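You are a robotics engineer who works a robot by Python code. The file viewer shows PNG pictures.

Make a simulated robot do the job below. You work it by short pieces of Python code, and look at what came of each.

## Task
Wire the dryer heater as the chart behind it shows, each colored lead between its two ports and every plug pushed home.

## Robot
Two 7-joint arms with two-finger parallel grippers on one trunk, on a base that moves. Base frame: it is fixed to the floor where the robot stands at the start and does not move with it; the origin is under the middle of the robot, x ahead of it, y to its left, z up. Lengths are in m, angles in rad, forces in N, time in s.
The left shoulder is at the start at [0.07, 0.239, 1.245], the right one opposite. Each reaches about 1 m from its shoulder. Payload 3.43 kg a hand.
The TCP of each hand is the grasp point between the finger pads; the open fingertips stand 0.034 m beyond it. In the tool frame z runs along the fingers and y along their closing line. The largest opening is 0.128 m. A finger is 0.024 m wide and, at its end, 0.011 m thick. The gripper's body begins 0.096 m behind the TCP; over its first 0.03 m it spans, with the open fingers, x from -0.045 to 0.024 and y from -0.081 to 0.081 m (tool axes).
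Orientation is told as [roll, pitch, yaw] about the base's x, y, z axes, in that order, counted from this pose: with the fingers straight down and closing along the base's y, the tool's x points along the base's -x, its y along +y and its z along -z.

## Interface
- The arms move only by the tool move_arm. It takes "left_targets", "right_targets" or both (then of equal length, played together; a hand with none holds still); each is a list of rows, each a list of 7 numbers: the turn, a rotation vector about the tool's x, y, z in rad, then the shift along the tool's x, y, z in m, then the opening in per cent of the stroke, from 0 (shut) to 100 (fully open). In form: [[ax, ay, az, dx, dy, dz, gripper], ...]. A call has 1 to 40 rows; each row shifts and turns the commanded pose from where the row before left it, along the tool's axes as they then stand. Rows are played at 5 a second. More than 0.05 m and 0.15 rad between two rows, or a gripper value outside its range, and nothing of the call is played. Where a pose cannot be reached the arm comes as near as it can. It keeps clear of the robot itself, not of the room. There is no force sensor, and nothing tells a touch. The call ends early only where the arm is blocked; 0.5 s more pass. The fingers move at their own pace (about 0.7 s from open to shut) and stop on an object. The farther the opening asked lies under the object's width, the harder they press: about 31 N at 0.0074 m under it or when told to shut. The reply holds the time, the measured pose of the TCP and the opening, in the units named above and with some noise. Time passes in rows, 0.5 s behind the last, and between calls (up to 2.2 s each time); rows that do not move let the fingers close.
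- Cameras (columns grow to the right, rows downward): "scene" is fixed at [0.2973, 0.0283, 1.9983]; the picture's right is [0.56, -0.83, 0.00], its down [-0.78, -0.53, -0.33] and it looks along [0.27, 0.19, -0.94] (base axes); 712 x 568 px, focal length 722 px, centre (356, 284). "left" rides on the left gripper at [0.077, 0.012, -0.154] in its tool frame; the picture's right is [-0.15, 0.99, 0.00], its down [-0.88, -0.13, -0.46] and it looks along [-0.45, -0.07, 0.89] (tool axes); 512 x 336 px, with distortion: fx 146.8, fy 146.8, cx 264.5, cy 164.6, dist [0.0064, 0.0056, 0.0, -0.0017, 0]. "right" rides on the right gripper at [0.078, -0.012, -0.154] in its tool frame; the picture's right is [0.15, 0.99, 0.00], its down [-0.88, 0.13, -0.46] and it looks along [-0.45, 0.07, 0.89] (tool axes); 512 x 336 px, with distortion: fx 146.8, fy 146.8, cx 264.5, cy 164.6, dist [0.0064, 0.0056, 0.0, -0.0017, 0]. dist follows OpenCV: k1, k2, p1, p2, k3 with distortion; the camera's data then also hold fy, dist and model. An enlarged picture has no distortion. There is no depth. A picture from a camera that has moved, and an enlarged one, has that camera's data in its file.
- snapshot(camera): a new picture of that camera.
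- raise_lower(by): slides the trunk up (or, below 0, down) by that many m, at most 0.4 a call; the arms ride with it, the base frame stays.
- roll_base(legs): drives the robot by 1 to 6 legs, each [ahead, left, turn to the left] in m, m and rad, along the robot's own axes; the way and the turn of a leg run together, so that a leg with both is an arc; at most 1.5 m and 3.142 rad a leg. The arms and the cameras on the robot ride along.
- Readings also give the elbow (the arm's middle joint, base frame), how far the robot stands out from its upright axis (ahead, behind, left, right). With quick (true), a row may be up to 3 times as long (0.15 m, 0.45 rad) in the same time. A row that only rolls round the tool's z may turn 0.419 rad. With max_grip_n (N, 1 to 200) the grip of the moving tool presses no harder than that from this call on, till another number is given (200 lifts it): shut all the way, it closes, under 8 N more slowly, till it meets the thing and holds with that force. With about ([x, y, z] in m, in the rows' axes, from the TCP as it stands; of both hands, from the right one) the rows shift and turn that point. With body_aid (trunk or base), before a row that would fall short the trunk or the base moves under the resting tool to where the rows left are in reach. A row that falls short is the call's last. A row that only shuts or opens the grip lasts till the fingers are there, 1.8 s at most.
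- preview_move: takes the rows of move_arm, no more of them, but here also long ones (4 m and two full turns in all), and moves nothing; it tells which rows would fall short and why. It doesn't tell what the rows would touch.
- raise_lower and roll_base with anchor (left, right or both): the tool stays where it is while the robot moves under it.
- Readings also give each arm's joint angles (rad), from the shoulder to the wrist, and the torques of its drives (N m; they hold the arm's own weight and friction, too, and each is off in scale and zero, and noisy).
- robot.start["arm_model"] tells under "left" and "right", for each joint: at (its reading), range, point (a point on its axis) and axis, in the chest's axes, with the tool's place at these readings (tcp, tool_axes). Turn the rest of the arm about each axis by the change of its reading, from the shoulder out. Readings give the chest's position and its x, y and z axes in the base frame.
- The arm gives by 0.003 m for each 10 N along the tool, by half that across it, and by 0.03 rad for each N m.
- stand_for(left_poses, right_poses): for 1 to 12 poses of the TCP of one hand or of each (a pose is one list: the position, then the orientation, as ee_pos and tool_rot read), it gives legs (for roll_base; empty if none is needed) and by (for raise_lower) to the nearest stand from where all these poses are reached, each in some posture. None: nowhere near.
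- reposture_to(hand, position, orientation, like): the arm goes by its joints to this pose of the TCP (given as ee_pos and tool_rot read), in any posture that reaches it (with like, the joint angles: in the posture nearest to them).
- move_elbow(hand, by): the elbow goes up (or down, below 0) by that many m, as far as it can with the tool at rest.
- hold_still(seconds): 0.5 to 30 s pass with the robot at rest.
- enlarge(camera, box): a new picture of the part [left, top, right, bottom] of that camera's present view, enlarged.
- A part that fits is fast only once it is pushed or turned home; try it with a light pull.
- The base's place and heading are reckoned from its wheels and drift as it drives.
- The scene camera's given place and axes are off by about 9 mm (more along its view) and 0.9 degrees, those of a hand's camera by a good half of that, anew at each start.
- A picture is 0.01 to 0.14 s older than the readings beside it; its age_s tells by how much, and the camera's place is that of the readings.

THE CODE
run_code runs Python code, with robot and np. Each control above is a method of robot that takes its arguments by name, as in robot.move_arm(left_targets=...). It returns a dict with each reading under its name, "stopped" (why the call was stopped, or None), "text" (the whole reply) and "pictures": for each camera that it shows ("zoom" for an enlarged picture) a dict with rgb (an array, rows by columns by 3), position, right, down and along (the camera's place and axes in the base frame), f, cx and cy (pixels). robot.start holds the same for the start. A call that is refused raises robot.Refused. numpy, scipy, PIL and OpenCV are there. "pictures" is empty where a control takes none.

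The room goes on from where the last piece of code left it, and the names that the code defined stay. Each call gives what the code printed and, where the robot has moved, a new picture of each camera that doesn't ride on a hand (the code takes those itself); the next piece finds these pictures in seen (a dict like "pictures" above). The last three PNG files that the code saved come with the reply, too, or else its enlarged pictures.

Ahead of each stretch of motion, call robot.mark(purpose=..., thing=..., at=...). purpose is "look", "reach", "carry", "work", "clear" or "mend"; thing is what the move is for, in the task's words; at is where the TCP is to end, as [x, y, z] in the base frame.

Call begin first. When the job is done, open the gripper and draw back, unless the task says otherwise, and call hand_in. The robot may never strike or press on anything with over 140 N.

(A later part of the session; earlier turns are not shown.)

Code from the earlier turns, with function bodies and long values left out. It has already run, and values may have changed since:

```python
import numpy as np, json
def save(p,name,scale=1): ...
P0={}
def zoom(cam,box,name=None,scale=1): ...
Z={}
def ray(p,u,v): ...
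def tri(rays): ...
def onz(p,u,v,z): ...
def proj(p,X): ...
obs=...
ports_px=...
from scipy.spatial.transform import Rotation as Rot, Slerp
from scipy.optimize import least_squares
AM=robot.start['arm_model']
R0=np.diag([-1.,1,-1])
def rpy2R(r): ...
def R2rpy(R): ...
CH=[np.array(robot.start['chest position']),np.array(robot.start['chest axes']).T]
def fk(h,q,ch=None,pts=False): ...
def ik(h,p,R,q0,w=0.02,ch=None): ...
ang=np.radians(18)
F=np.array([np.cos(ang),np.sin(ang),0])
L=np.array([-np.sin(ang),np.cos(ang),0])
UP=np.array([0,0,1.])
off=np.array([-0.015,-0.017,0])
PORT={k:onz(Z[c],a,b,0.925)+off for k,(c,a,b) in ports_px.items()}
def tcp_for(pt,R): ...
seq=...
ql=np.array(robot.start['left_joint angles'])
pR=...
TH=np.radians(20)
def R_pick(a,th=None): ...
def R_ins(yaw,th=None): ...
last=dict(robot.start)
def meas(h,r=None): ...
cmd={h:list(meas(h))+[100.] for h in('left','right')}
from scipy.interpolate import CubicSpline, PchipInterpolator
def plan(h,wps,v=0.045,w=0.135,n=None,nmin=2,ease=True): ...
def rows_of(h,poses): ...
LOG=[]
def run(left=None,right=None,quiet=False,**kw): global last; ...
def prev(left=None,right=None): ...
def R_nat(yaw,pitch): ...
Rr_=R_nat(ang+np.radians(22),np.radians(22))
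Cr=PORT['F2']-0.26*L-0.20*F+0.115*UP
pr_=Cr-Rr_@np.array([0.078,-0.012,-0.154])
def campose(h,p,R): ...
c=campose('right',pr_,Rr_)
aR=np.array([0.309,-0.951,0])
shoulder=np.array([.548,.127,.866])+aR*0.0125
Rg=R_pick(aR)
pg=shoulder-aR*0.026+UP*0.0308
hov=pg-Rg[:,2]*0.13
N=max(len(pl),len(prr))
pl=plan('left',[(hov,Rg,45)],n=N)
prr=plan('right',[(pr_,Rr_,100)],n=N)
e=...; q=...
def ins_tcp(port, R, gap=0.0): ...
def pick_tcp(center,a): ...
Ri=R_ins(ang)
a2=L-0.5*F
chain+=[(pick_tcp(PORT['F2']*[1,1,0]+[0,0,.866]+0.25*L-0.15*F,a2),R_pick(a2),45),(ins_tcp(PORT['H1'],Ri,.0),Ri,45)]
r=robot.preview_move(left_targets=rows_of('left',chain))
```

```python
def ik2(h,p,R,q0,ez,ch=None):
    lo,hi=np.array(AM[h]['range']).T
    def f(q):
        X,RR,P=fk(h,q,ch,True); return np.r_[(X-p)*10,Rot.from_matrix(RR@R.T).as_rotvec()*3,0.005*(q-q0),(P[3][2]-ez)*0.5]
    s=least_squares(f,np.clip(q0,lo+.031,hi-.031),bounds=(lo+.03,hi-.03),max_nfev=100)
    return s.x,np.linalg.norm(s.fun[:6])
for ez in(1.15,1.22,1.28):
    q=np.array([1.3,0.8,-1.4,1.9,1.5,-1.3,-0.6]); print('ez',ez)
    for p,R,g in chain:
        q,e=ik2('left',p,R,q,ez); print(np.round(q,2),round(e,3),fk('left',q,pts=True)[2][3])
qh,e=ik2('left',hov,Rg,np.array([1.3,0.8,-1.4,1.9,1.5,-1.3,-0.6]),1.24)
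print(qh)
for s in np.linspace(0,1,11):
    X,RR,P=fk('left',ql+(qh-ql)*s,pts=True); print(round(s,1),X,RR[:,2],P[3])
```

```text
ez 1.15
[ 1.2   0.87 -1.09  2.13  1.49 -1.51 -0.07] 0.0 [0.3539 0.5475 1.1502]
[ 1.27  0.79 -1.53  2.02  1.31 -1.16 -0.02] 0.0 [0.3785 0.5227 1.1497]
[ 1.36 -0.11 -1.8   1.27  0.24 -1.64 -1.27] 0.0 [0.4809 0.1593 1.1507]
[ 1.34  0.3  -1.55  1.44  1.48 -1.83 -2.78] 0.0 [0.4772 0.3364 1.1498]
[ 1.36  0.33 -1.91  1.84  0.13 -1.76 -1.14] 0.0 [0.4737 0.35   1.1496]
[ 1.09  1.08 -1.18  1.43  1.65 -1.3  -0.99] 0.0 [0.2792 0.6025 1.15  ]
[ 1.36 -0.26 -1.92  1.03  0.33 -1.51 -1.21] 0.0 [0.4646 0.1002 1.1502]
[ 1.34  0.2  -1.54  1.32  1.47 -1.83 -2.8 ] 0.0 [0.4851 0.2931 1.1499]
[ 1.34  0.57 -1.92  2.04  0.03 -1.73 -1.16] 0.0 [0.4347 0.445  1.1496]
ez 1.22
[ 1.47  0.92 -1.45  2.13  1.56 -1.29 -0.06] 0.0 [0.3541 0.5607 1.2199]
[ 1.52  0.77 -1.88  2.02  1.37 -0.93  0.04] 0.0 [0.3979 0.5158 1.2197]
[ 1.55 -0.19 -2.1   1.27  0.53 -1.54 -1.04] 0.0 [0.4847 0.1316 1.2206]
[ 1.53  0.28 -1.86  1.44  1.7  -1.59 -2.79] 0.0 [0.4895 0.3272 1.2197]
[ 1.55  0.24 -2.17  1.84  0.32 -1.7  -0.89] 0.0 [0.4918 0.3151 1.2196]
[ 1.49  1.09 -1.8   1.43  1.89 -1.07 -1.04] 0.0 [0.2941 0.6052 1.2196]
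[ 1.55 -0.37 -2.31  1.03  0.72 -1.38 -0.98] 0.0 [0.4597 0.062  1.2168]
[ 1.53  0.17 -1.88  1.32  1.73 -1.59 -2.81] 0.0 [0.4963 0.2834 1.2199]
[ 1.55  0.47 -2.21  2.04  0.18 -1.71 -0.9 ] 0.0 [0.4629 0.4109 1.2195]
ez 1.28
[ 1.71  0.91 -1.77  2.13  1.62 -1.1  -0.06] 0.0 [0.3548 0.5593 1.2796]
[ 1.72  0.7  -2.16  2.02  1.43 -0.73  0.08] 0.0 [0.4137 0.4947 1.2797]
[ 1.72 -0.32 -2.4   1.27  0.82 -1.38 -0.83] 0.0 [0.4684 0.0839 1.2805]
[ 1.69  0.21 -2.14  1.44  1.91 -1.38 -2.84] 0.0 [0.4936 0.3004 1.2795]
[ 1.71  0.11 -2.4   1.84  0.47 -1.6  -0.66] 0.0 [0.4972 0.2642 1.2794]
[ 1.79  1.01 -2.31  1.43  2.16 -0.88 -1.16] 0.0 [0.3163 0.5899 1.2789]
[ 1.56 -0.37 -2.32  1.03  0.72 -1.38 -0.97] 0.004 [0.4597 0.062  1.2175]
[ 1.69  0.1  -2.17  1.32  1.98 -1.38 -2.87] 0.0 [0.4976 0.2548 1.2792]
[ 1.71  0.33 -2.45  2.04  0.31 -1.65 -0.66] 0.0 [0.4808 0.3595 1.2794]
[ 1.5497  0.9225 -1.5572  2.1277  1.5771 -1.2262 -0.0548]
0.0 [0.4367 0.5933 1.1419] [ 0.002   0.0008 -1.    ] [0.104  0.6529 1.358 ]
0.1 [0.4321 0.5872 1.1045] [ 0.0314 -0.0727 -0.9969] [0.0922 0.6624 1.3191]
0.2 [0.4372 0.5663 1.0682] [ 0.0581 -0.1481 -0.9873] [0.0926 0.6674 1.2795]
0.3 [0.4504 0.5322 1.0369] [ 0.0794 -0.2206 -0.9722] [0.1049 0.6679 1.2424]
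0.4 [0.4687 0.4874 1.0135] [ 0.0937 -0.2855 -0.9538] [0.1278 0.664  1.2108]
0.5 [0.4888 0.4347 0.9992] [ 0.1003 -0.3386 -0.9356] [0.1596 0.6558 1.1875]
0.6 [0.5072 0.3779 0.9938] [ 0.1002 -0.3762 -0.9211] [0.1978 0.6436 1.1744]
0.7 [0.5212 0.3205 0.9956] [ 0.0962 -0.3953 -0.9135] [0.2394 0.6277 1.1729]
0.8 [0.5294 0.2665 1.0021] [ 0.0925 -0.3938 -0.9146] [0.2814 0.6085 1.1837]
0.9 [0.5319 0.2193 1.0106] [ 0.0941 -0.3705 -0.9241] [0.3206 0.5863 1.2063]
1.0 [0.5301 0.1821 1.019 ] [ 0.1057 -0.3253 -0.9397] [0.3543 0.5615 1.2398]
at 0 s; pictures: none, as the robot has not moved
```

```python
robot.mark(purpose='clear',thing='right arm out of the way of the dryer heater',at=list(map(float,pr_)))
r=run(right=plan('right',[(pr_,Rr_,100)]))
print(r['pictures'].keys())
V={}
V['L0']=P0['left']; V['R0']=P0['right']; V['S0']=P0['scene']
V['R1']=robot.snapshot(camera='right')['pictures']['right']; save(V['R1'],'r.png',2)
V['L0b']=robot.snapshot(camera='left')['pictures']['left']
print(last['left_ee_pos'],last['left_tool_rot'],V['L0b']['position'],V['L0b']['along'])
Z['r_row']=zoom('right',[335,75,455,155],'zb.png',1.5)
```

```text
right t 6.0 stop None pos [ 0.8281 -0.3102  1.0553] err mm [ 0.9 -1.4  0.7] rot err mrad [-0.1  4.9 -5.7] open 0.1279 
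   q [1.923, 0.764, -2.538, 1.396, -2.098, -0.379, -2.325] tau [24.84, -3.84, 5.54, -3.99, 0.36, -1.14, 0.11]
dict_keys([])
[0.4399, 0.5949, 1.1381] [0.0, 0.002, 0.001] [0.3624 0.6063 1.2923] [ 0.4489 -0.0663 -0.891 ]
at 6 s; pictures: scene, r.png, zb.png
```

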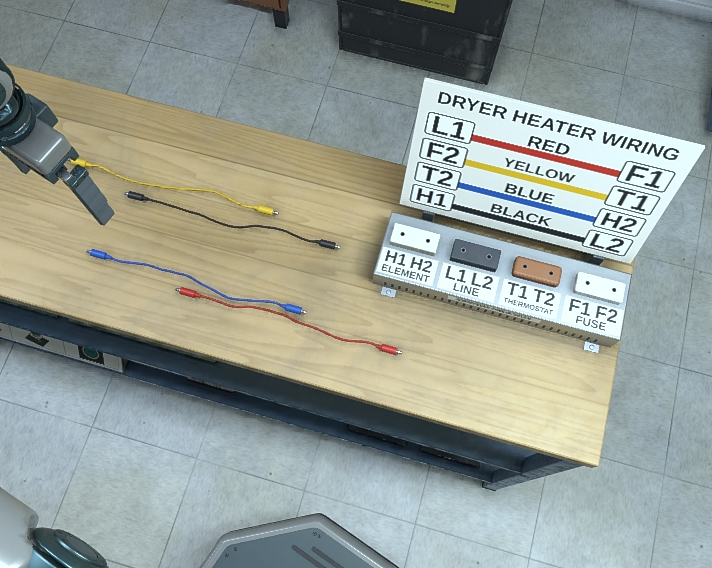

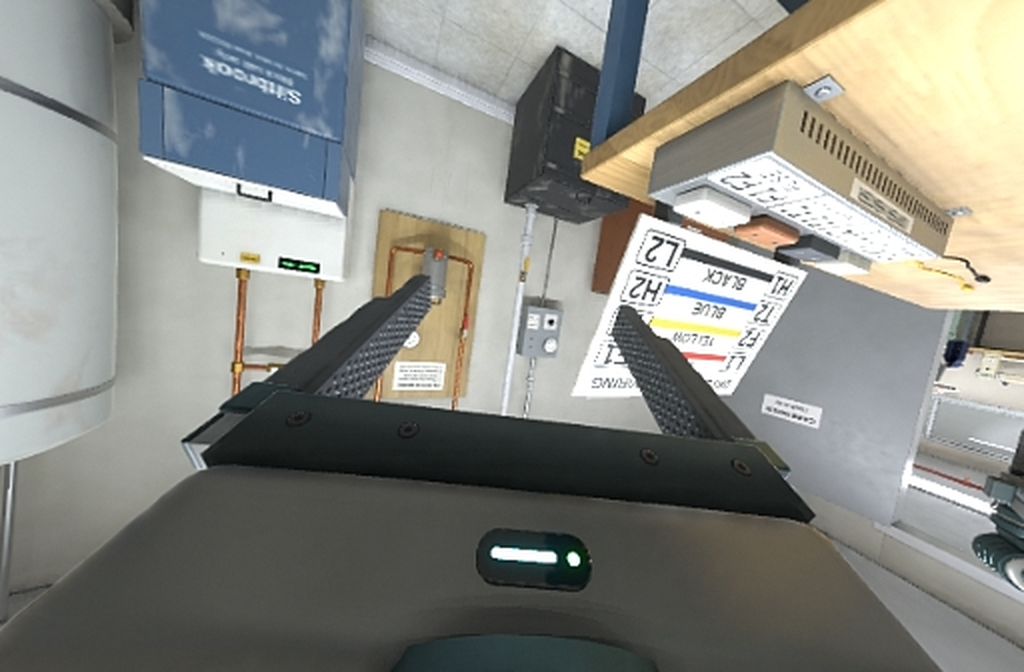

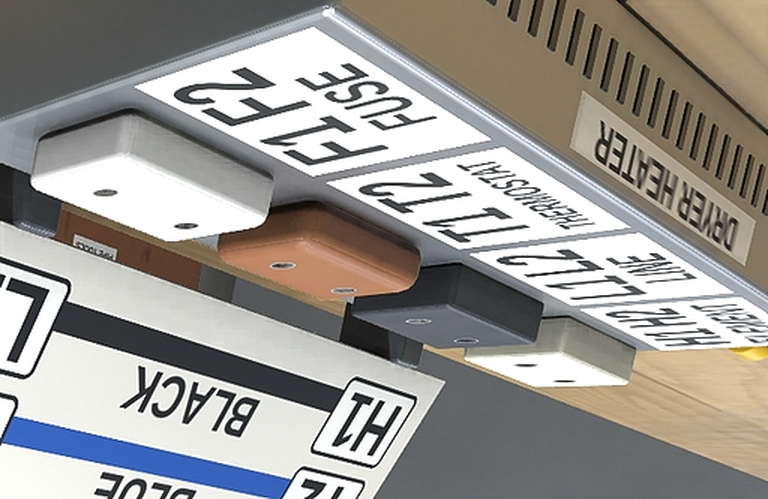

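```python
robot.mark(purpose='reach',thing='red lead, first plug',at=list(map(float,hov)))
r=robot.reposture_to(hand='left',position=list(map(float,hov)),orientation=list(map(float,R2rpy(Rg))),like=list(map(float,qh)))
last=r; print(r['text'])
cmd['left']=[hov.copy(),Rg.copy(),100.]
V['L1']=robot.snapshot(camera='left')['pictures']['left']; save(V['L1'],'l.png',2)
```

```text
clock: 11.2
left_ee_pos: [0.5319, 0.1825, 1.0183]
left_tool_rot: [0.001, -0.352, -1.253]
left_opening: 0.1277
left_joint angles: [1.538, 0.93, -1.513, 2.143, 1.58, -1.253, -0.042]
left_joint torques: [22.39, -0.92, 7.95, 0.15, 0.03, 0.7, -0.02]
left_elbow: [0.3512, 0.562, 1.2299]
right_ee_pos: [0.8276, -0.3113, 1.0531]
right_tool_rot: [0.011, -1.186, 0.686]
right_opening: 0.1279
right_joint angles: [1.944, 0.764, -2.546, 1.405, -2.103, -0.377, -2.313]
right_joint torques: [23.96, -4.58, 5.66, -4.52, 0.47, -0.99, 0.09]
right_elbow: [0.3812, -0.5227, 1.333]
trunk travel left (down, up): [-0.725, 0.215]
robot x, y, heading: [-0.0012, -0.0008, 0.001]
stands out: [0.903, 0.299, 0.634, 0.607]
chest position: [0.0048, -0.0002, 1.2366]
chest axes: [[1.0, 0.0, -0.0043], [0.0, 1.0, 0.0002], [0.0043, -0.0002, 1.0]]
at 11 s; pictures: scene, l.png
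```

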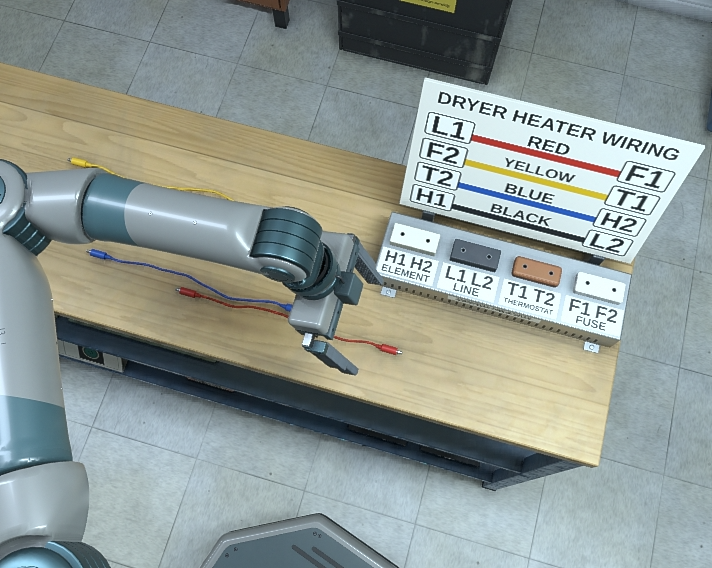

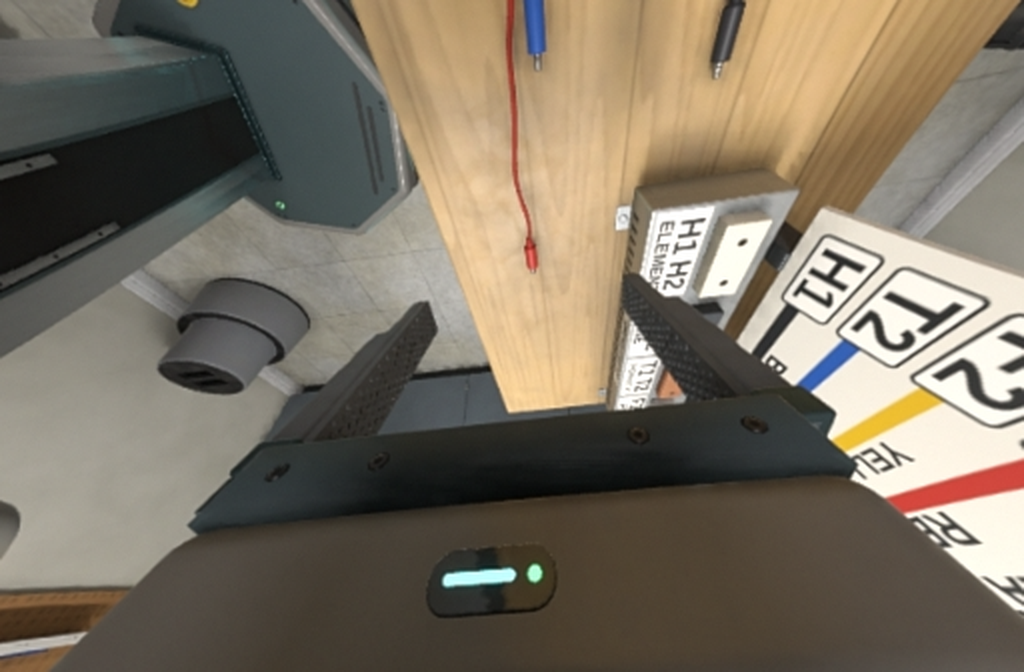

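```python
Z['L1a']=zoom('left',[245,92,330,148],'za.png',2)
Z['L1b']=zoom('left',[320,85,420,155],'zb.png',2)
Z['L1c']=zoom('left',[255,0,380,60],'zc.png',2)
Z['L1d']=zoom('left',[240,165,345,220])
Z['R2a']=zoom('right',[335,80,420,136])
Z['R2b']=zoom('right',[375,95,460,151])
Z['R2c']=zoom('right',[420,90,505,150])
Z['R2d']=zoom('right',[360,25,445,90])
V['R2']=robot.snapshot(camera='right')['pictures']['right']
```

```text
at 11 s; pictures: za.png, zb.png, zc.png
```

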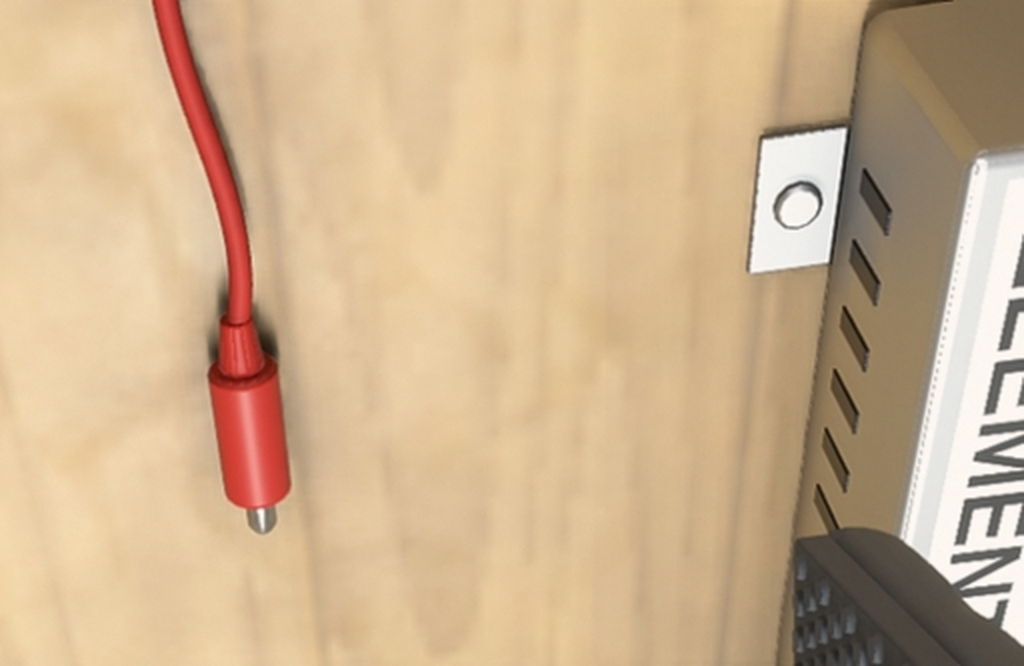

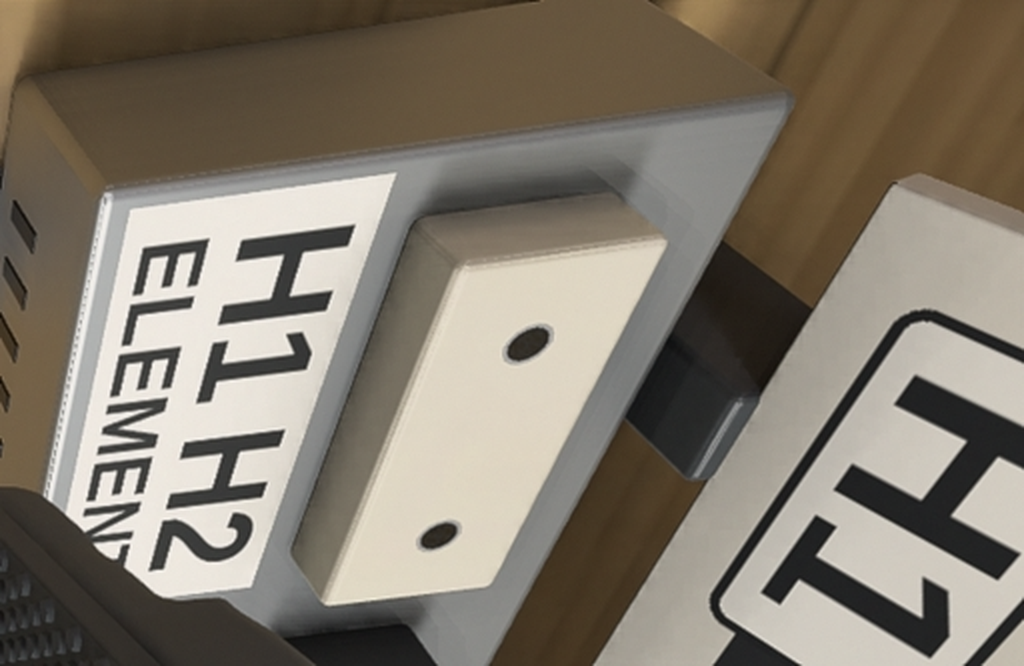

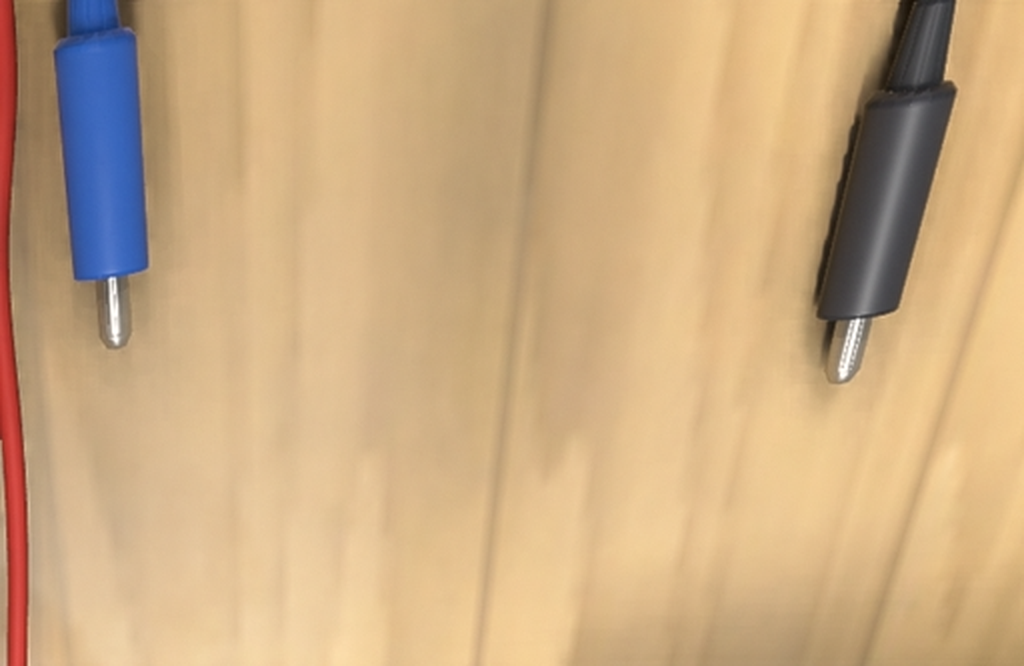

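```python
save(Z['R2a'],'za.png',2);save(Z['R2b'],'zb.png',2);save(Z['R2c'],'zc.png',2)
```

```text
at 11 s; pictures: za.png, zb.png, zc.png
```

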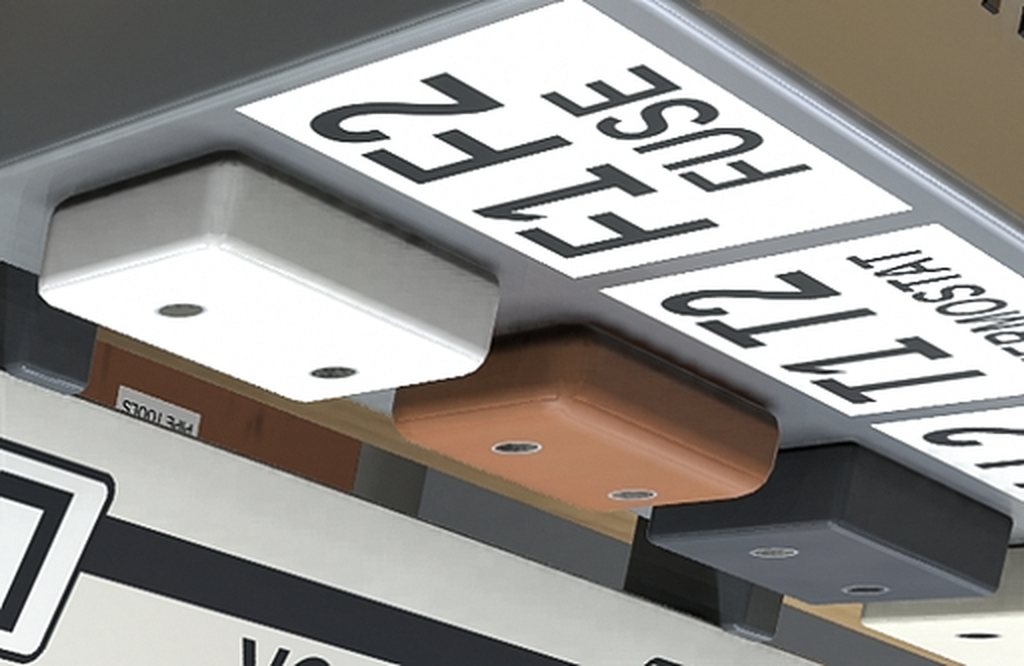

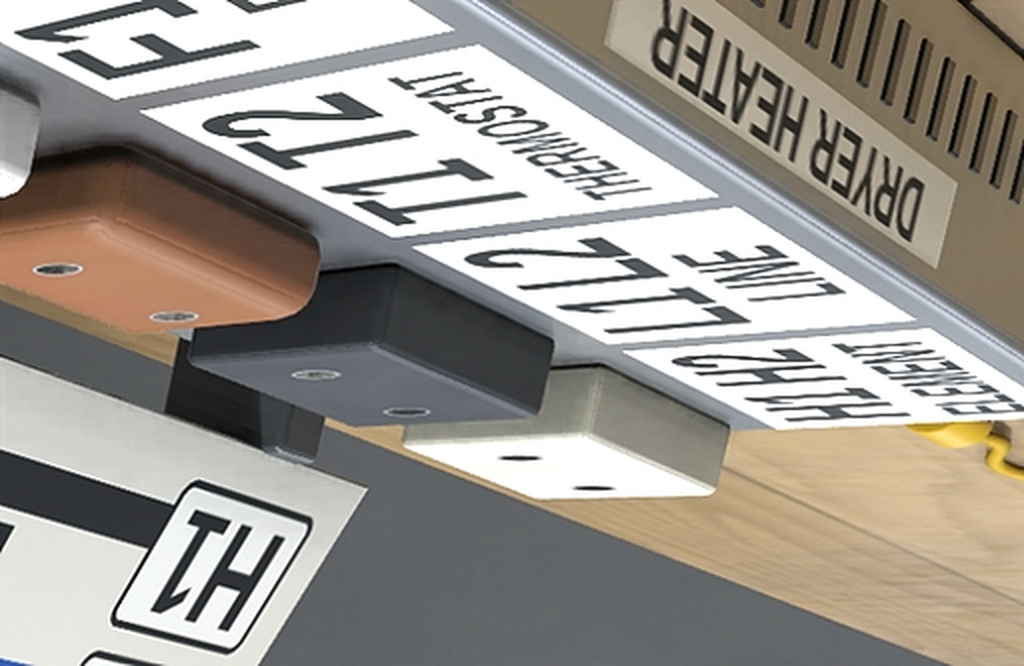

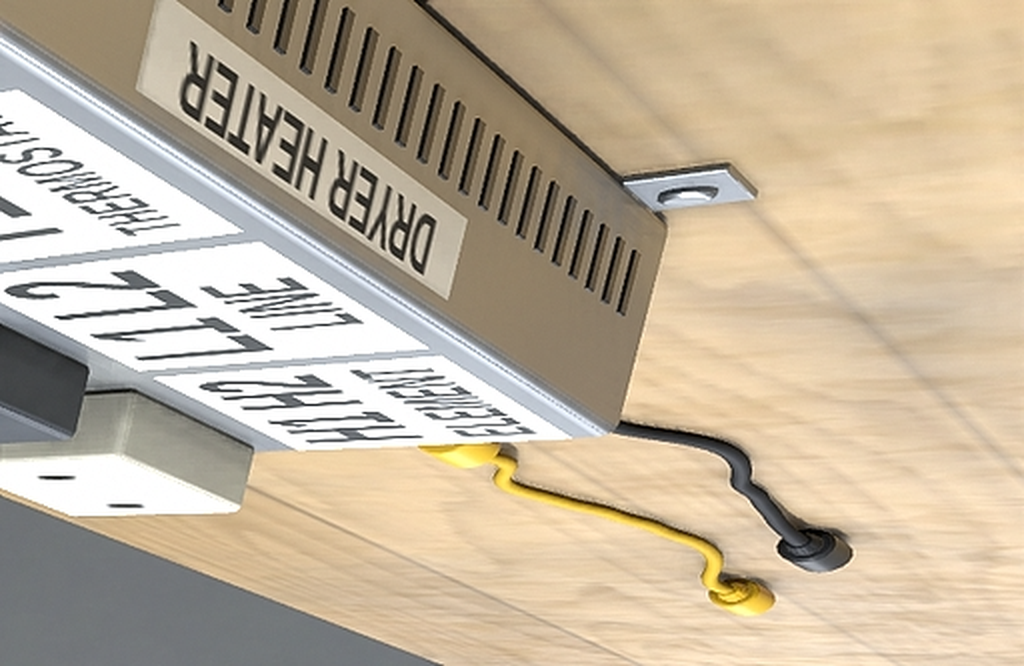

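```python
Z['L1e']=zoom('left',[195,125,335,185])
save(Z['R2d'],'za.png',2);save(Z['L1d'],'zb.png',2);save(Z['L1e'],'zc.png',2)
```

```text
at 11 s; pictures: za.png, zb.png, zc.png
```

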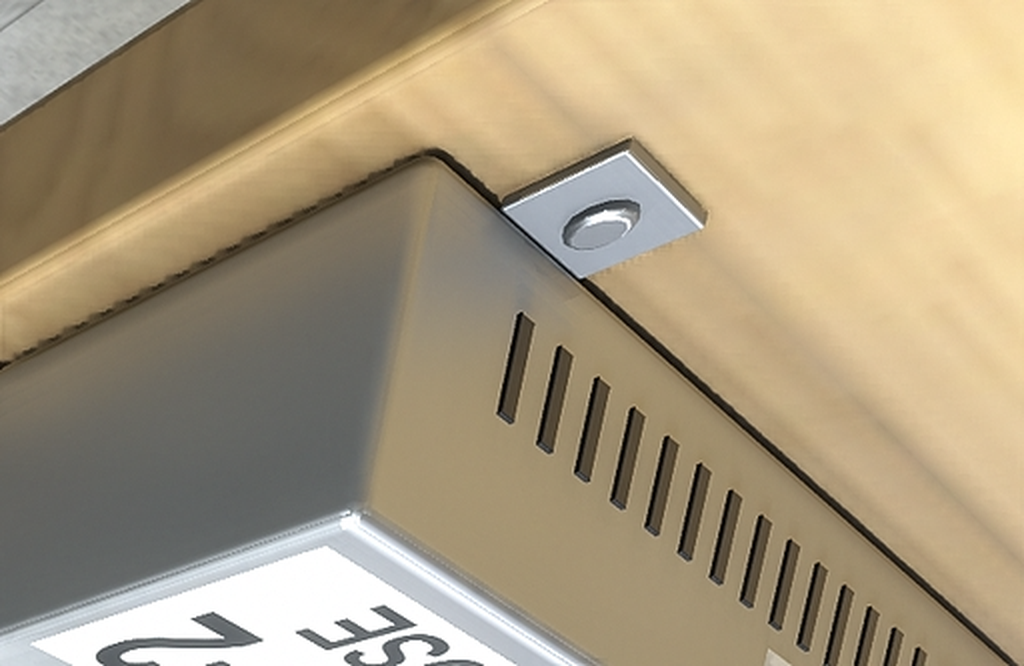

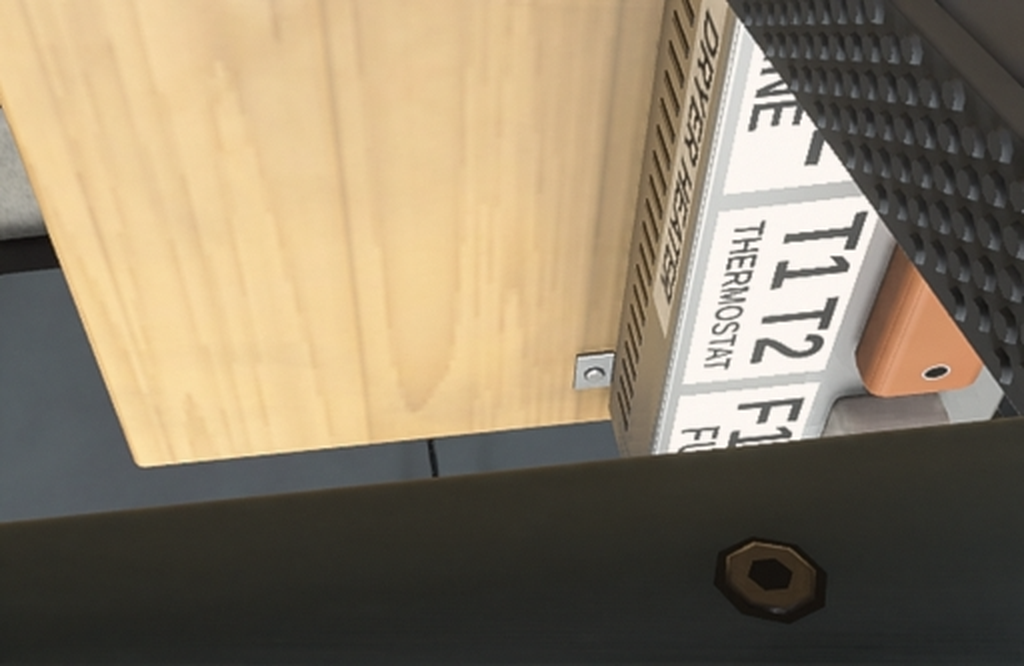

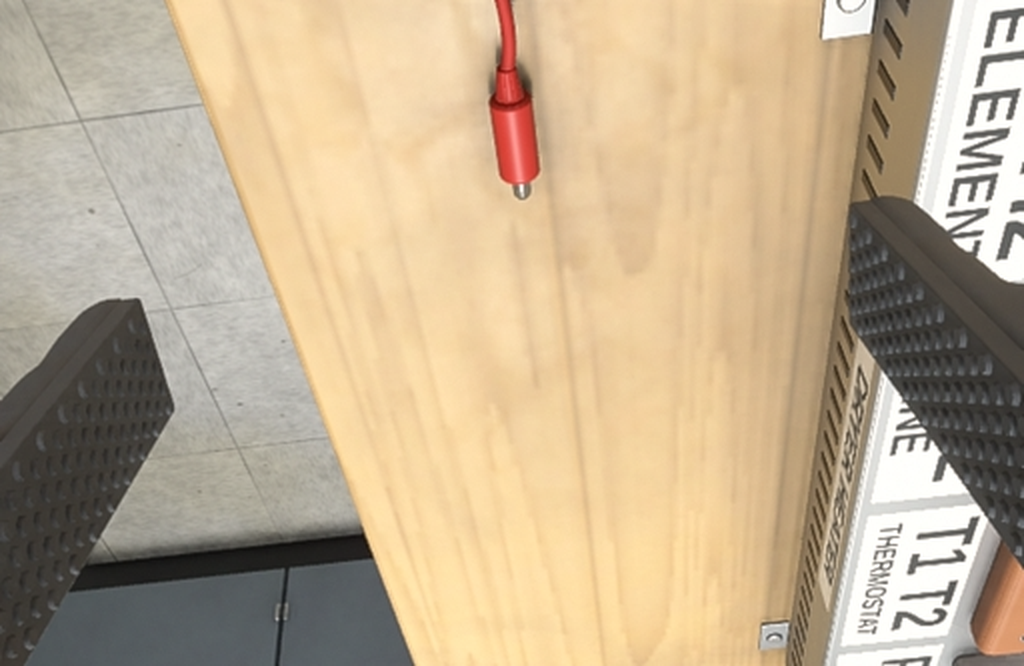

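```python
def mount(c,r,h):
    p,R=meas(h,r); return R.T@(c['position']-p), R.T@np.c_[c['right'],c['down'],c['along']]
for c,r in((V['L0'],robot.start),(V['L0b'],LOG[0]),(V['L1'],last)): print(*mount(c,r,'left'))
ML=(np.mean([mount(c,r,'left')[0] for c,r in((V['L0'],robot.start),(V['L0b'],LOG[0]),(V['L1'],last))],0),
    Rot.from_matrix([mount(c,r,'left')[1] for c,r in((V['L0'],robot.start),(V['L0b'],LOG[0]),(V['L1'],last))]).mean().as_matrix())
SHOT={} # zoom name -> (camera, shot)
for k in ['a','b','c','s1','pH','pF','pM','fin']: SHOT[k]=('scene','S')
for k in ['l1','lbox']: SHOT[k]=('left','L0')
for k in ['r1','rbox']: SHOT[k]=('right','R0')
for k in Z:
    if k.startswith('L1'): SHOT[k]=('left','L1')
    if k.startswith('R2'): SHOT[k]=('right','R2')
OBS=[]
def ob(pt,z,u,v,s=1,sig=1.0): OBS.append((pt,z,u/s,v/s,sig))
for k,(c,a,b) in ports_px.items(): ob(k,c,a,b,1,.7)
for k,uv in dict(F2=(181,310),F1=(333,372),T2=(516,448),T1=(632,495),L2=(774,552),L1=(866,590)).items(): ob(k,'R2a',*uv,2,.5)
ob('H2','R2b',520,458,2,.5);ob('H1','R2b',592,488,2,.5);ob('H1','L1b',528,344,2,.5);ob('H2','L1b',438,535,2,.5);ob('T2','L1d',936,372,2,.5)
ob('F1','lbox',276,353,1.5,.7);ob('F2','lbox',235,370,1.5,.7);ob('T2','lbox',335,329,1.5,.7)
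ob('sL','pH',122,517);ob('sL','L1a',797,207,2);ob('sL','R2c',686,197,2);ob('sL','lbox',583,59,1.5);ob('sL','rbox',463,162,1.5)
ob('sR','pF',425,530);ob('sR','L1d',594,374,2);ob('sR','R2d',600,232,2);ob('sR','lbox',230,220,1.5)
ob('Hbl','pH',92,249);ob('Hbl','L1b',398,173,2);ob('Hfl','pH',49,397);ob('Hfl','L1b',129,210,2);ob('Hbr','pH',419,334);ob('Hbr','L1b',253,586,2);ob('Hbr','R2b',624,351,2)
ob('Tfl','pM',317,470);ob('Tfl','L1d',717,211,2);ob('Tfl','R2b',718,196,2);ob('Tfr','L1d',686,384,2);ob('Tfr','R2b',478,45,2);ob('Tfr','pF',213,367)
ob('Fbr','pF',616,312);ob('Fbr','R2a',236,109,2);ob('Ffr','pF',590,467);ob('Ffr','R2d',328,546,2);ob('Ffl','pF',243,374);ob('Ffl','R2a',912,210,2);ob('Ffl','L1d',682,396,2)
ob('p_redRtip','a',480,374);ob('p_redRtip','L1a',262,520,2);ob('p_blackRtip','c',586,400);ob('p_blackRtip','L1c',843,366,2)
ob('p_redR','a',411,354.5);ob('p_redR','L1a',250,434,2,1.5);ob('p_redR','l1',43,229);ob('p_redR','r1',61,154)
for k in ['redL','blueL','blueR','blackL','yelR']:
    for c,uv in obs[k].items(): ob('p_'+k,c,*uv)
ob('p_blueR','L1c',103,161,2,2)
ob('p_blackL','R2c',815,550,2,1.5)
# fingertip corners seen by the left camera (tool frame: sx*halfwidth, y, 0.034)
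TOOLOBS=[('L1e',1,-.06385,70,149.5),('L1e',-1,-.06385,87,205),('L1e',1,.06385,424.5,103),('L1e',-1,.06385,424,157.5)]
def corr(c,*ds):
    c=dict(c); R=np.c_[c['right'],c['down'],c['along']]; p=np.array(c['position'],float)
    for d in ds:
        p=p+R@d[:3]; R=R@Rot.from_rotvec(d[3:]).as_matrix()
    c['position']=p; c['right'],c['down'],c['along']=R.T; return c
def toolcam(c):
    c=dict(c); c['position']=ML[0]; c['right'],c['down'],c['along']=ML[1].T; return c
CAL={'left':np.zeros(6),'right':np.zeros(6),'scene':np.zeros(6)}; SD={}; PT={}
def bundle(verbose=True):
    global HW
    pts=sorted({o[0] for o in OBS}); shots=sorted({SHOT[o[1]][1] for o in OBS}-{'S'})
    for k in pts:
        if k not in PT:
            rs=[ray(Z[z],u,v) for p,z,u,v,s in OBS if p==k]; PT[k]=tri(rs)[0] if len(rs)>1 else rs[0][0]+rs[0][1]*.3
    x0=np.r_[CAL['left'],CAL['right'],CAL['scene'],0.011,np.concatenate([SD.get(s,np.zeros(6)) for s in shots]),np.concatenate([PT[k] for k in pts])]
    def un(x):
        return dict(left=x[:6],right=x[6:12],scene=x[12:18]),x[18],{s:x[19+6*i:25+6*i] for i,s in enumerate(shots)},{k:x[19+6*len(shots)+3*i:22+6*len(shots)+3*i] for i,k in enumerate(pts)}
    zs=sorted({o[1] for o in OBS})
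    def f(x):
        C,hw,S,P=un(x); r=[]
        cams={z:corr(Z[z],C[SHOT[z][0]],S.get(SHOT[z][1],np.zeros(6))) for z in zs}
        for k,z,u,v,sg in OBS: r+=list((proj(cams[z],P[k])-[u,v])/sg)
        for z,sx,y,u,v in TOOLOBS: r+=list((proj(corr(toolcam(Z[z]),C['left']),[sx*hw,y,.034])-[u,v])/2.5)
        for h in('left','right'): r+=list(C[h]/[.003,.003,.003,.006,.006,.006])
        r+=list(C['scene']/[.006,.006,.009,.01,.01,.01])
        for s in shots: r+=list(S[s]/[.0004,.0004,.0004,.0012,.0012,.0012])
        z=np.array([P[k][2] for k in pts if k.startswith('p_')]); r+=list((z-z.mean())/.0004)
        z=np.array([P[k][2] for k in PORT]); r+=list((z-z.mean())/.0001)
        z=np.array([P[k][2] for k in pts if k[0] in'HLTF' and len(k)==3]); r+=list((z-z.mean())/.0001)
        return np.array(r)
    s=least_squares(f,x0,loss='soft_l1',f_scale=2,x_scale=1e-3)
    C,HW,S,P=un(s.x); CAL.update(C); SD.update(S); PT.update(P)
    cov=np.linalg.inv(s.jac.T@s.jac); sd=un(np.sqrt(np.diag(cov)))
    if verbose:
        for h in C: print(h,np.round(C[h]*1e3,1),'+-',np.round(sd[0][h]*1e3,1))
        print('hw',HW,'cost',s.cost,len(s.fun))
        for k in S: print(k,np.round(S[k]*1e3,1))
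        for k in pts: print(k,P[k],np.round(sd[3][k]*1e3,1))
        for i,o in enumerate(OBS):
            e=s.fun[2*i:2*i+2]*o[4]
            if np.linalg.norm(e)>2: print('big',o,e)
        print('tool res',s.fun[2*len(OBS):2*len(OBS)+2*len(TOOLOBS)]*2.5)
bundle()
```

```text
[ 0.0777  0.0114 -0.1541] [[-0.1456 -0.8811 -0.4499]
 [ 0.9894 -0.1292 -0.0671]
 [ 0.0009 -0.4549  0.8905]]
[ 0.0778  0.0115 -0.154 ] [[-0.1456 -0.8808 -0.4506]
 [ 0.9894 -0.1295 -0.0667]
 [ 0.0004 -0.4556  0.8901]]
[ 0.0779  0.0098 -0.1542] [[-0.146  -0.8805 -0.4512]
 [ 0.9893 -0.13   -0.0662]
 [-0.0004 -0.4559  0.89  ]]
left [ 2.3  0.5  2.9 -5.4  1.2 -7.1] +- [0.6 0.6 1.  1.6 1.7 1.9]
right [ 3.  -0.2 -1.4 -4.4  3.  -7.9] +- [1.7 1.3 1.5 2.5 2.  1.6]
scene [  1.9   2.7   0.6 -10.3   1.8   6.1] +- [3.4 4.3 2.1 3.7 2.7 1.8]
hw 0.01108767792266109 cost 24.294199129231817 222
L0 [-0.   0.1 -0.1 -0.5 -0.7 -0.1]
L1 [-0.1 -0.1 -0.1  0.2  0.5 -0.3]
R0 [ 0.   0.1  0.1 -0.4 -0.5 -0.1]
R2 [ 0.  -0.1 -0.1  0.2  0.6 -0.2]
F1 [ 0.7997 -0.0735  0.9292] [1.1 1.4 1.1]
F2 [ 0.8124 -0.1134  0.9292] [1.2 1.5 1.1]
Fbr [ 0.7991 -0.1438  0.9113] [1.2 1.5 1.1]
Ffl [ 0.7294 -0.0698  0.9113] [1.  1.3 1.1]
Ffr [ 0.7572 -0.1573  0.9113] [1.2 1.5 1.1]
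H1 [0.7087 0.2114 0.9292] [0.8 0.9 1.1]
H2 [0.7213 0.1715 0.9292] [0.8 1.  1.1]
Hbl [0.6801 0.2284 0.9113] [0.8 0.9 1.1]
Hbr [0.7081 0.1412 0.9113] [0.9 1.  1.1]
Hfl [0.6378 0.2148 0.9113] [0.8 0.9 1.1]
L1 [0.7388 0.1165 0.9292] [0.9 1.1 1.1]
L2 [0.7517 0.0766 0.9292] [0.9 1.1 1.1]
T1 [0.7693 0.0216 0.9292] [1.  1.2 1.1]
T2 [ 0.782  -0.0183  0.9292] [1.  1.3 1.1]
Tfl [0.699  0.0251 0.9113] [0.9 1.2 1.1]
Tfr [ 0.727  -0.0624  0.9113] [1.  1.3 1.1]
p_blackL [0.5366 0.6431 0.8679] [1.  1.2 1.2]
p_blackRtip [0.6526 0.2984 0.8681] [0.8 0.9 1.2]
p_blueL [0.4187 0.6263 0.8681] [1.  1.1 1.2]
p_blueR [0.522  0.2989 0.868 ] [0.8 0.8 1.2]
p_redL [0.448  0.4603 0.8681] [0.9 0.9 1.2]
p_redR [0.5519 0.1322 0.8681] [0.7 1.  1.2]
p_redRtip [0.5577 0.1138 0.868 ] [0.7 1.  1.2]
p_yelR [0.6398 0.4409 0.868 ] [1.2 1.1 1.2]
sL [0.634  0.1864 0.864 ] [0.8 0.9 1.2]
sR [ 0.737  -0.136   0.8643] [1.2 1.4 1.2]
tool res [ 3.9936 -0.3357  3.5588 -3.2729 -2.32   -0.1019 -2.0507  2.4951]
at 11 s; pictures: none, as the robot has not moved
```

```python
ML=(np.array([0.0776,0.0115,-0.15405]),Rot.from_matrix([mount(c,r,'left')[1] for c,r in((V['L0'],robot.start),(V['L0b'],LOG[0]))]).mean().as_matrix())
def tcp_of(c):
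    R=np.c_[c['right'],c['down'],c['along']]@ML[1].T; U,_,Vt=np.linalg.svd(R); R=U@Vt
    return c['position']-R@ML[0],R
p,R=tcp_of(V['L1']); print(p,p-hov,Rot.from_matrix(R@Rg.T).as_rotvec())
EXTRA=np.array([0.011,0.0005])
def bundle(verbose=True):
    global EXTRA
    pts=sorted({o[0] for o in OBS}); shots=sorted({SHOT[o[1]][1] for o in OBS}-{'S'})
    for k in pts:
        if k not in PT:
            rs=[ray(Z[z],u,v) for p,z,u,v,s in OBS if p==k]; PT[k]=tri(rs)[0] if len(rs)>1 else rs[0][0]+rs[0][1]*.3
    x0=np.r_[CAL['left'],CAL['right'],CAL['scene'],EXTRA,np.concatenate([SD.get(s,np.zeros(6)) for s in shots]),np.concatenate([PT[k] for k in pts])]
    def un(x):
        return dict(left=x[:6],right=x[6:12],scene=x[12:18]),x[18:20],{s:x[20+6*i:26+6*i] for i,s in enumerate(shots)},{k:x[20+6*len(shots)+3*i:23+6*len(shots)+3*i] for i,k in enumerate(pts)}
    zs=sorted({o[1] for o in OBS})
    def f(x):
        C,ex,S,P=un(x); r=[]
        cams={z:corr(Z[z],C[SHOT[z][0]],S.get(SHOT[z][1],np.zeros(6))) for z in zs}
        for k,z,u,v,sg in OBS: r+=list((proj(cams[z],P[k])-[u,v])/sg)
        for z,sx,y,u,v in TOOLOBS: r+=list((proj(corr(toolcam(Z[z]),C['left']),[sx*ex[0],y+np.sign(y)*ex[1],.034])-[u,v])/2.0)
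        r+=[(ex[0]-.011)/.002,ex[1]/.001]
        for h in('left','right'): r+=list(C[h]/[.003,.003,.003,.006,.006,.006])
        r+=list(C['scene']/[.006,.006,.009,.01,.01,.01])
        for s in shots: r+=list(S[s]/[.0004,.0004,.0004,.0012,.0012,.0012])
        z=np.array([P[k][2] for k in pts if k.startswith('p_')]); r+=list((z-z.mean())/.0004)
        z=np.array([P[k][2] for k in PORT]); r+=list((z-z.mean())/.0001)
        z=np.array([P[k][2] for k in pts if k[0] in'HLTF' and len(k)==3]); r+=list((z-z.mean())/.0001)
        return np.array(r)
    s=least_squares(f,x0,loss='soft_l1',f_scale=2,x_scale=1e-3)
    C,EXTRA,S,P=un(s.x); CAL.update(C); SD.update(S); PT.update(P)
    cov=np.linalg.inv(s.jac.T@s.jac); sd=un(np.sqrt(np.diag(cov)))
    if verbose:
        for h in C: print(h,np.round(C[h]*1e3,1),'+-',np.round(sd[0][h]*1e3,1))
        print('ex',EXTRA,'cost',s.cost,len(s.fun))
        for k in S: print(k,np.round(S[k]*1e3,1))
        for k in pts:
            if k in PORT or k.startswith('p_'): print(k,P[k],np.round(sd[3][k]*1e3,1))
        for i,o in enumerate(OBS):
            e=s.fun[2*i:2*i+2]*o[4]
            if np.linalg.norm(e)>2: print('big',o,e)
        print('tool res',s.fun[2*len(OBS):2*len(OBS)+2*len(TOOLOBS)]*2.0)
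bundle()
```

```text
[0.5303 0.1822 1.0184] [ 0.0002  0.0001 -0.0005] [-0.0031 -0.003   0.004 ]
left [ 1.9  0.6  1.7 -5.4  1.7 -7. ] +- [0.5 0.5 1.1 1.6 1.7 1.9]
right [ 3.8  0.7 -1.  -4.1  3.4 -8. ] +- [1.7 1.3 1.4 2.4 2.  1.6]
scene [  0.4   2.5   0.4 -10.3   2.4   5.9] +- [3.4 4.3 2.1 3.7 2.7 1.8]
ex [0.0111 0.0014] cost 21.557051841217987 224
L0 [ 0.   0.1 -0.1 -0.6 -0.4 -0.2]
L1 [-0.1 -0.   0.   0.2  0.3 -0.3]
R0 [ 0.   0.   0.1 -0.1 -0.3 -0.3]
R2 [ 0.  -0.  -0.1 -0.   0.4 -0. ]
F1 [ 0.7992 -0.0727  0.9301] [1.1 1.4 1.1]
F2 [ 0.8119 -0.1126  0.9301] [1.1 1.5 1.1]
H1 [0.7082 0.2121 0.9301] [0.7 1.  1.1]
H2 [0.7208 0.1722 0.9301] [0.8 1.  1.1]
L1 [0.7383 0.1172 0.9301] [0.8 1.1 1.1]
L2 [0.7512 0.0774 0.9301] [0.9 1.2 1.1]
T1 [0.7688 0.0224 0.9301] [0.9 1.2 1.1]
T2 [ 0.7815 -0.0175  0.9301] [1.  1.3 1.1]
p_blackL [0.5362 0.6433 0.8689] [1.  1.1 1.2]
p_blackRtip [0.6522 0.299  0.869 ] [0.8 0.9 1.2]
p_blueL [0.4184 0.6265 0.8691] [1.  1.1 1.2]
p_blueR [0.5216 0.2995 0.869 ] [0.7 0.8 1.3]
p_redL [0.4477 0.4607 0.8691] [0.9 1.  1.2]
p_redR [0.5515 0.1329 0.8691] [0.7 1.  1.2]
p_redRtip [0.5573 0.1146 0.869 ] [0.7 1.  1.2]
p_yelR [0.6393 0.4413 0.869 ] [1.1 1.1 1.3]
tool res [ 0.5691 -0.009   0.2349 -3.0866 -0.2978 -0.4114 -0.1432  2.0919]
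at 11 s; pictures: none, as the robot has not moved
```

```python
def cc(z): 
    cam,s=SHOT[z]; return corr(Z[z],CAL[cam],SD.get(s,np.zeros(6)))
def zm(name,cam,box,shot,file=None,scale=2):
    Z[name]=zoom(cam,[int(round(b)) for b in box],file,scale); SHOT[name]=(cam,'S' if cam=='scene' else shot); return Z[name]
def snap(cam): return corr(robot.snapshot(camera=cam)['pictures'][cam],CAL[cam])
def zat(name,cam,X,shot,file=None,scale=None,k=6.0):
    """enlarge about a 3D point"""
    c=snap(cam); u,v=proj(c,X); W,H=(712,568) if cam=='scene' else (512,336)
    w,h=W/k/2,H/k/2; u=np.clip(u,w,W-w); v=np.clip(v,h,H-h)
    return zm(name,cam,[u-w,v-h,u+w,v+h],shot,file,scale or (1.5 if cam=='scene' else 2))
ZP=0.8687
e1=onz(cc('a'),366,342,ZP); e2=onz(cc('a'),456,367,ZP); e3=onz(cc('a'),490,376,ZP)
print(e1,e2,e3,np.linalg.norm(e2-e1),np.linalg.norm(e3-e2))
a=(e3-e1)/np.linalg.norm(e3-e1); print(a)
b1=onz(cc('L1a'),243/2,374/2,ZP); b3=onz(cc('L1a'),262/2,520/2,ZP); print(b1,b3,(b3-b1)/np.linalg.norm(b3-b1))
Rg=R_pick(a); pg=pick_tcp((e1+e2)/2,a); print(pg)
robot.mark(purpose='reach',thing='red lead, first plug',at=list(map(float,pg)))
pre=pg-Rg[:,2]*0.03
r=run(left=plan('left',[(pre,Rg,28)],v=0.03))
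zat('L2a','left',(e1+e2)/2,'L2','za.png')
zat('L2b','left',PT['sL'],'L2','zb.png')
zat('S2','scene',(e1+e2)/2,'S','zc.png')
print(tcp_of(Z['L2a'])[0]-pre)
```

```text
[0.5477 0.145  0.8687] [0.5554 0.121  0.8687] [0.5584 0.1121 0.8687] 0.025161096994635448 0.009449829275051209
[ 0.3086 -0.9512  0.    ]
[0.548  0.1441 0.8687] [0.5573 0.1144 0.8687] [ 0.299  -0.9543  0.    ]
[0.5474 0.1459 0.8995]
left t 12.7 stop None pos [0.5465 0.1553 0.9277] err mm [ 2.3 -0.3  0. ] rot err mrad [5.1 0.7 4.5] open 0.0358 
   q [1.389, 0.841, -1.593, 2.068, 1.389, -1.143, -0.021] tau [23.78, 0.95, 7.71, 1.09, -0.19, 0.91, -0.02]
[ 0.0007 -0.0008 -0.001 ]
at 13 s; pictures: scene, za.png, zb.png, zc.png
```

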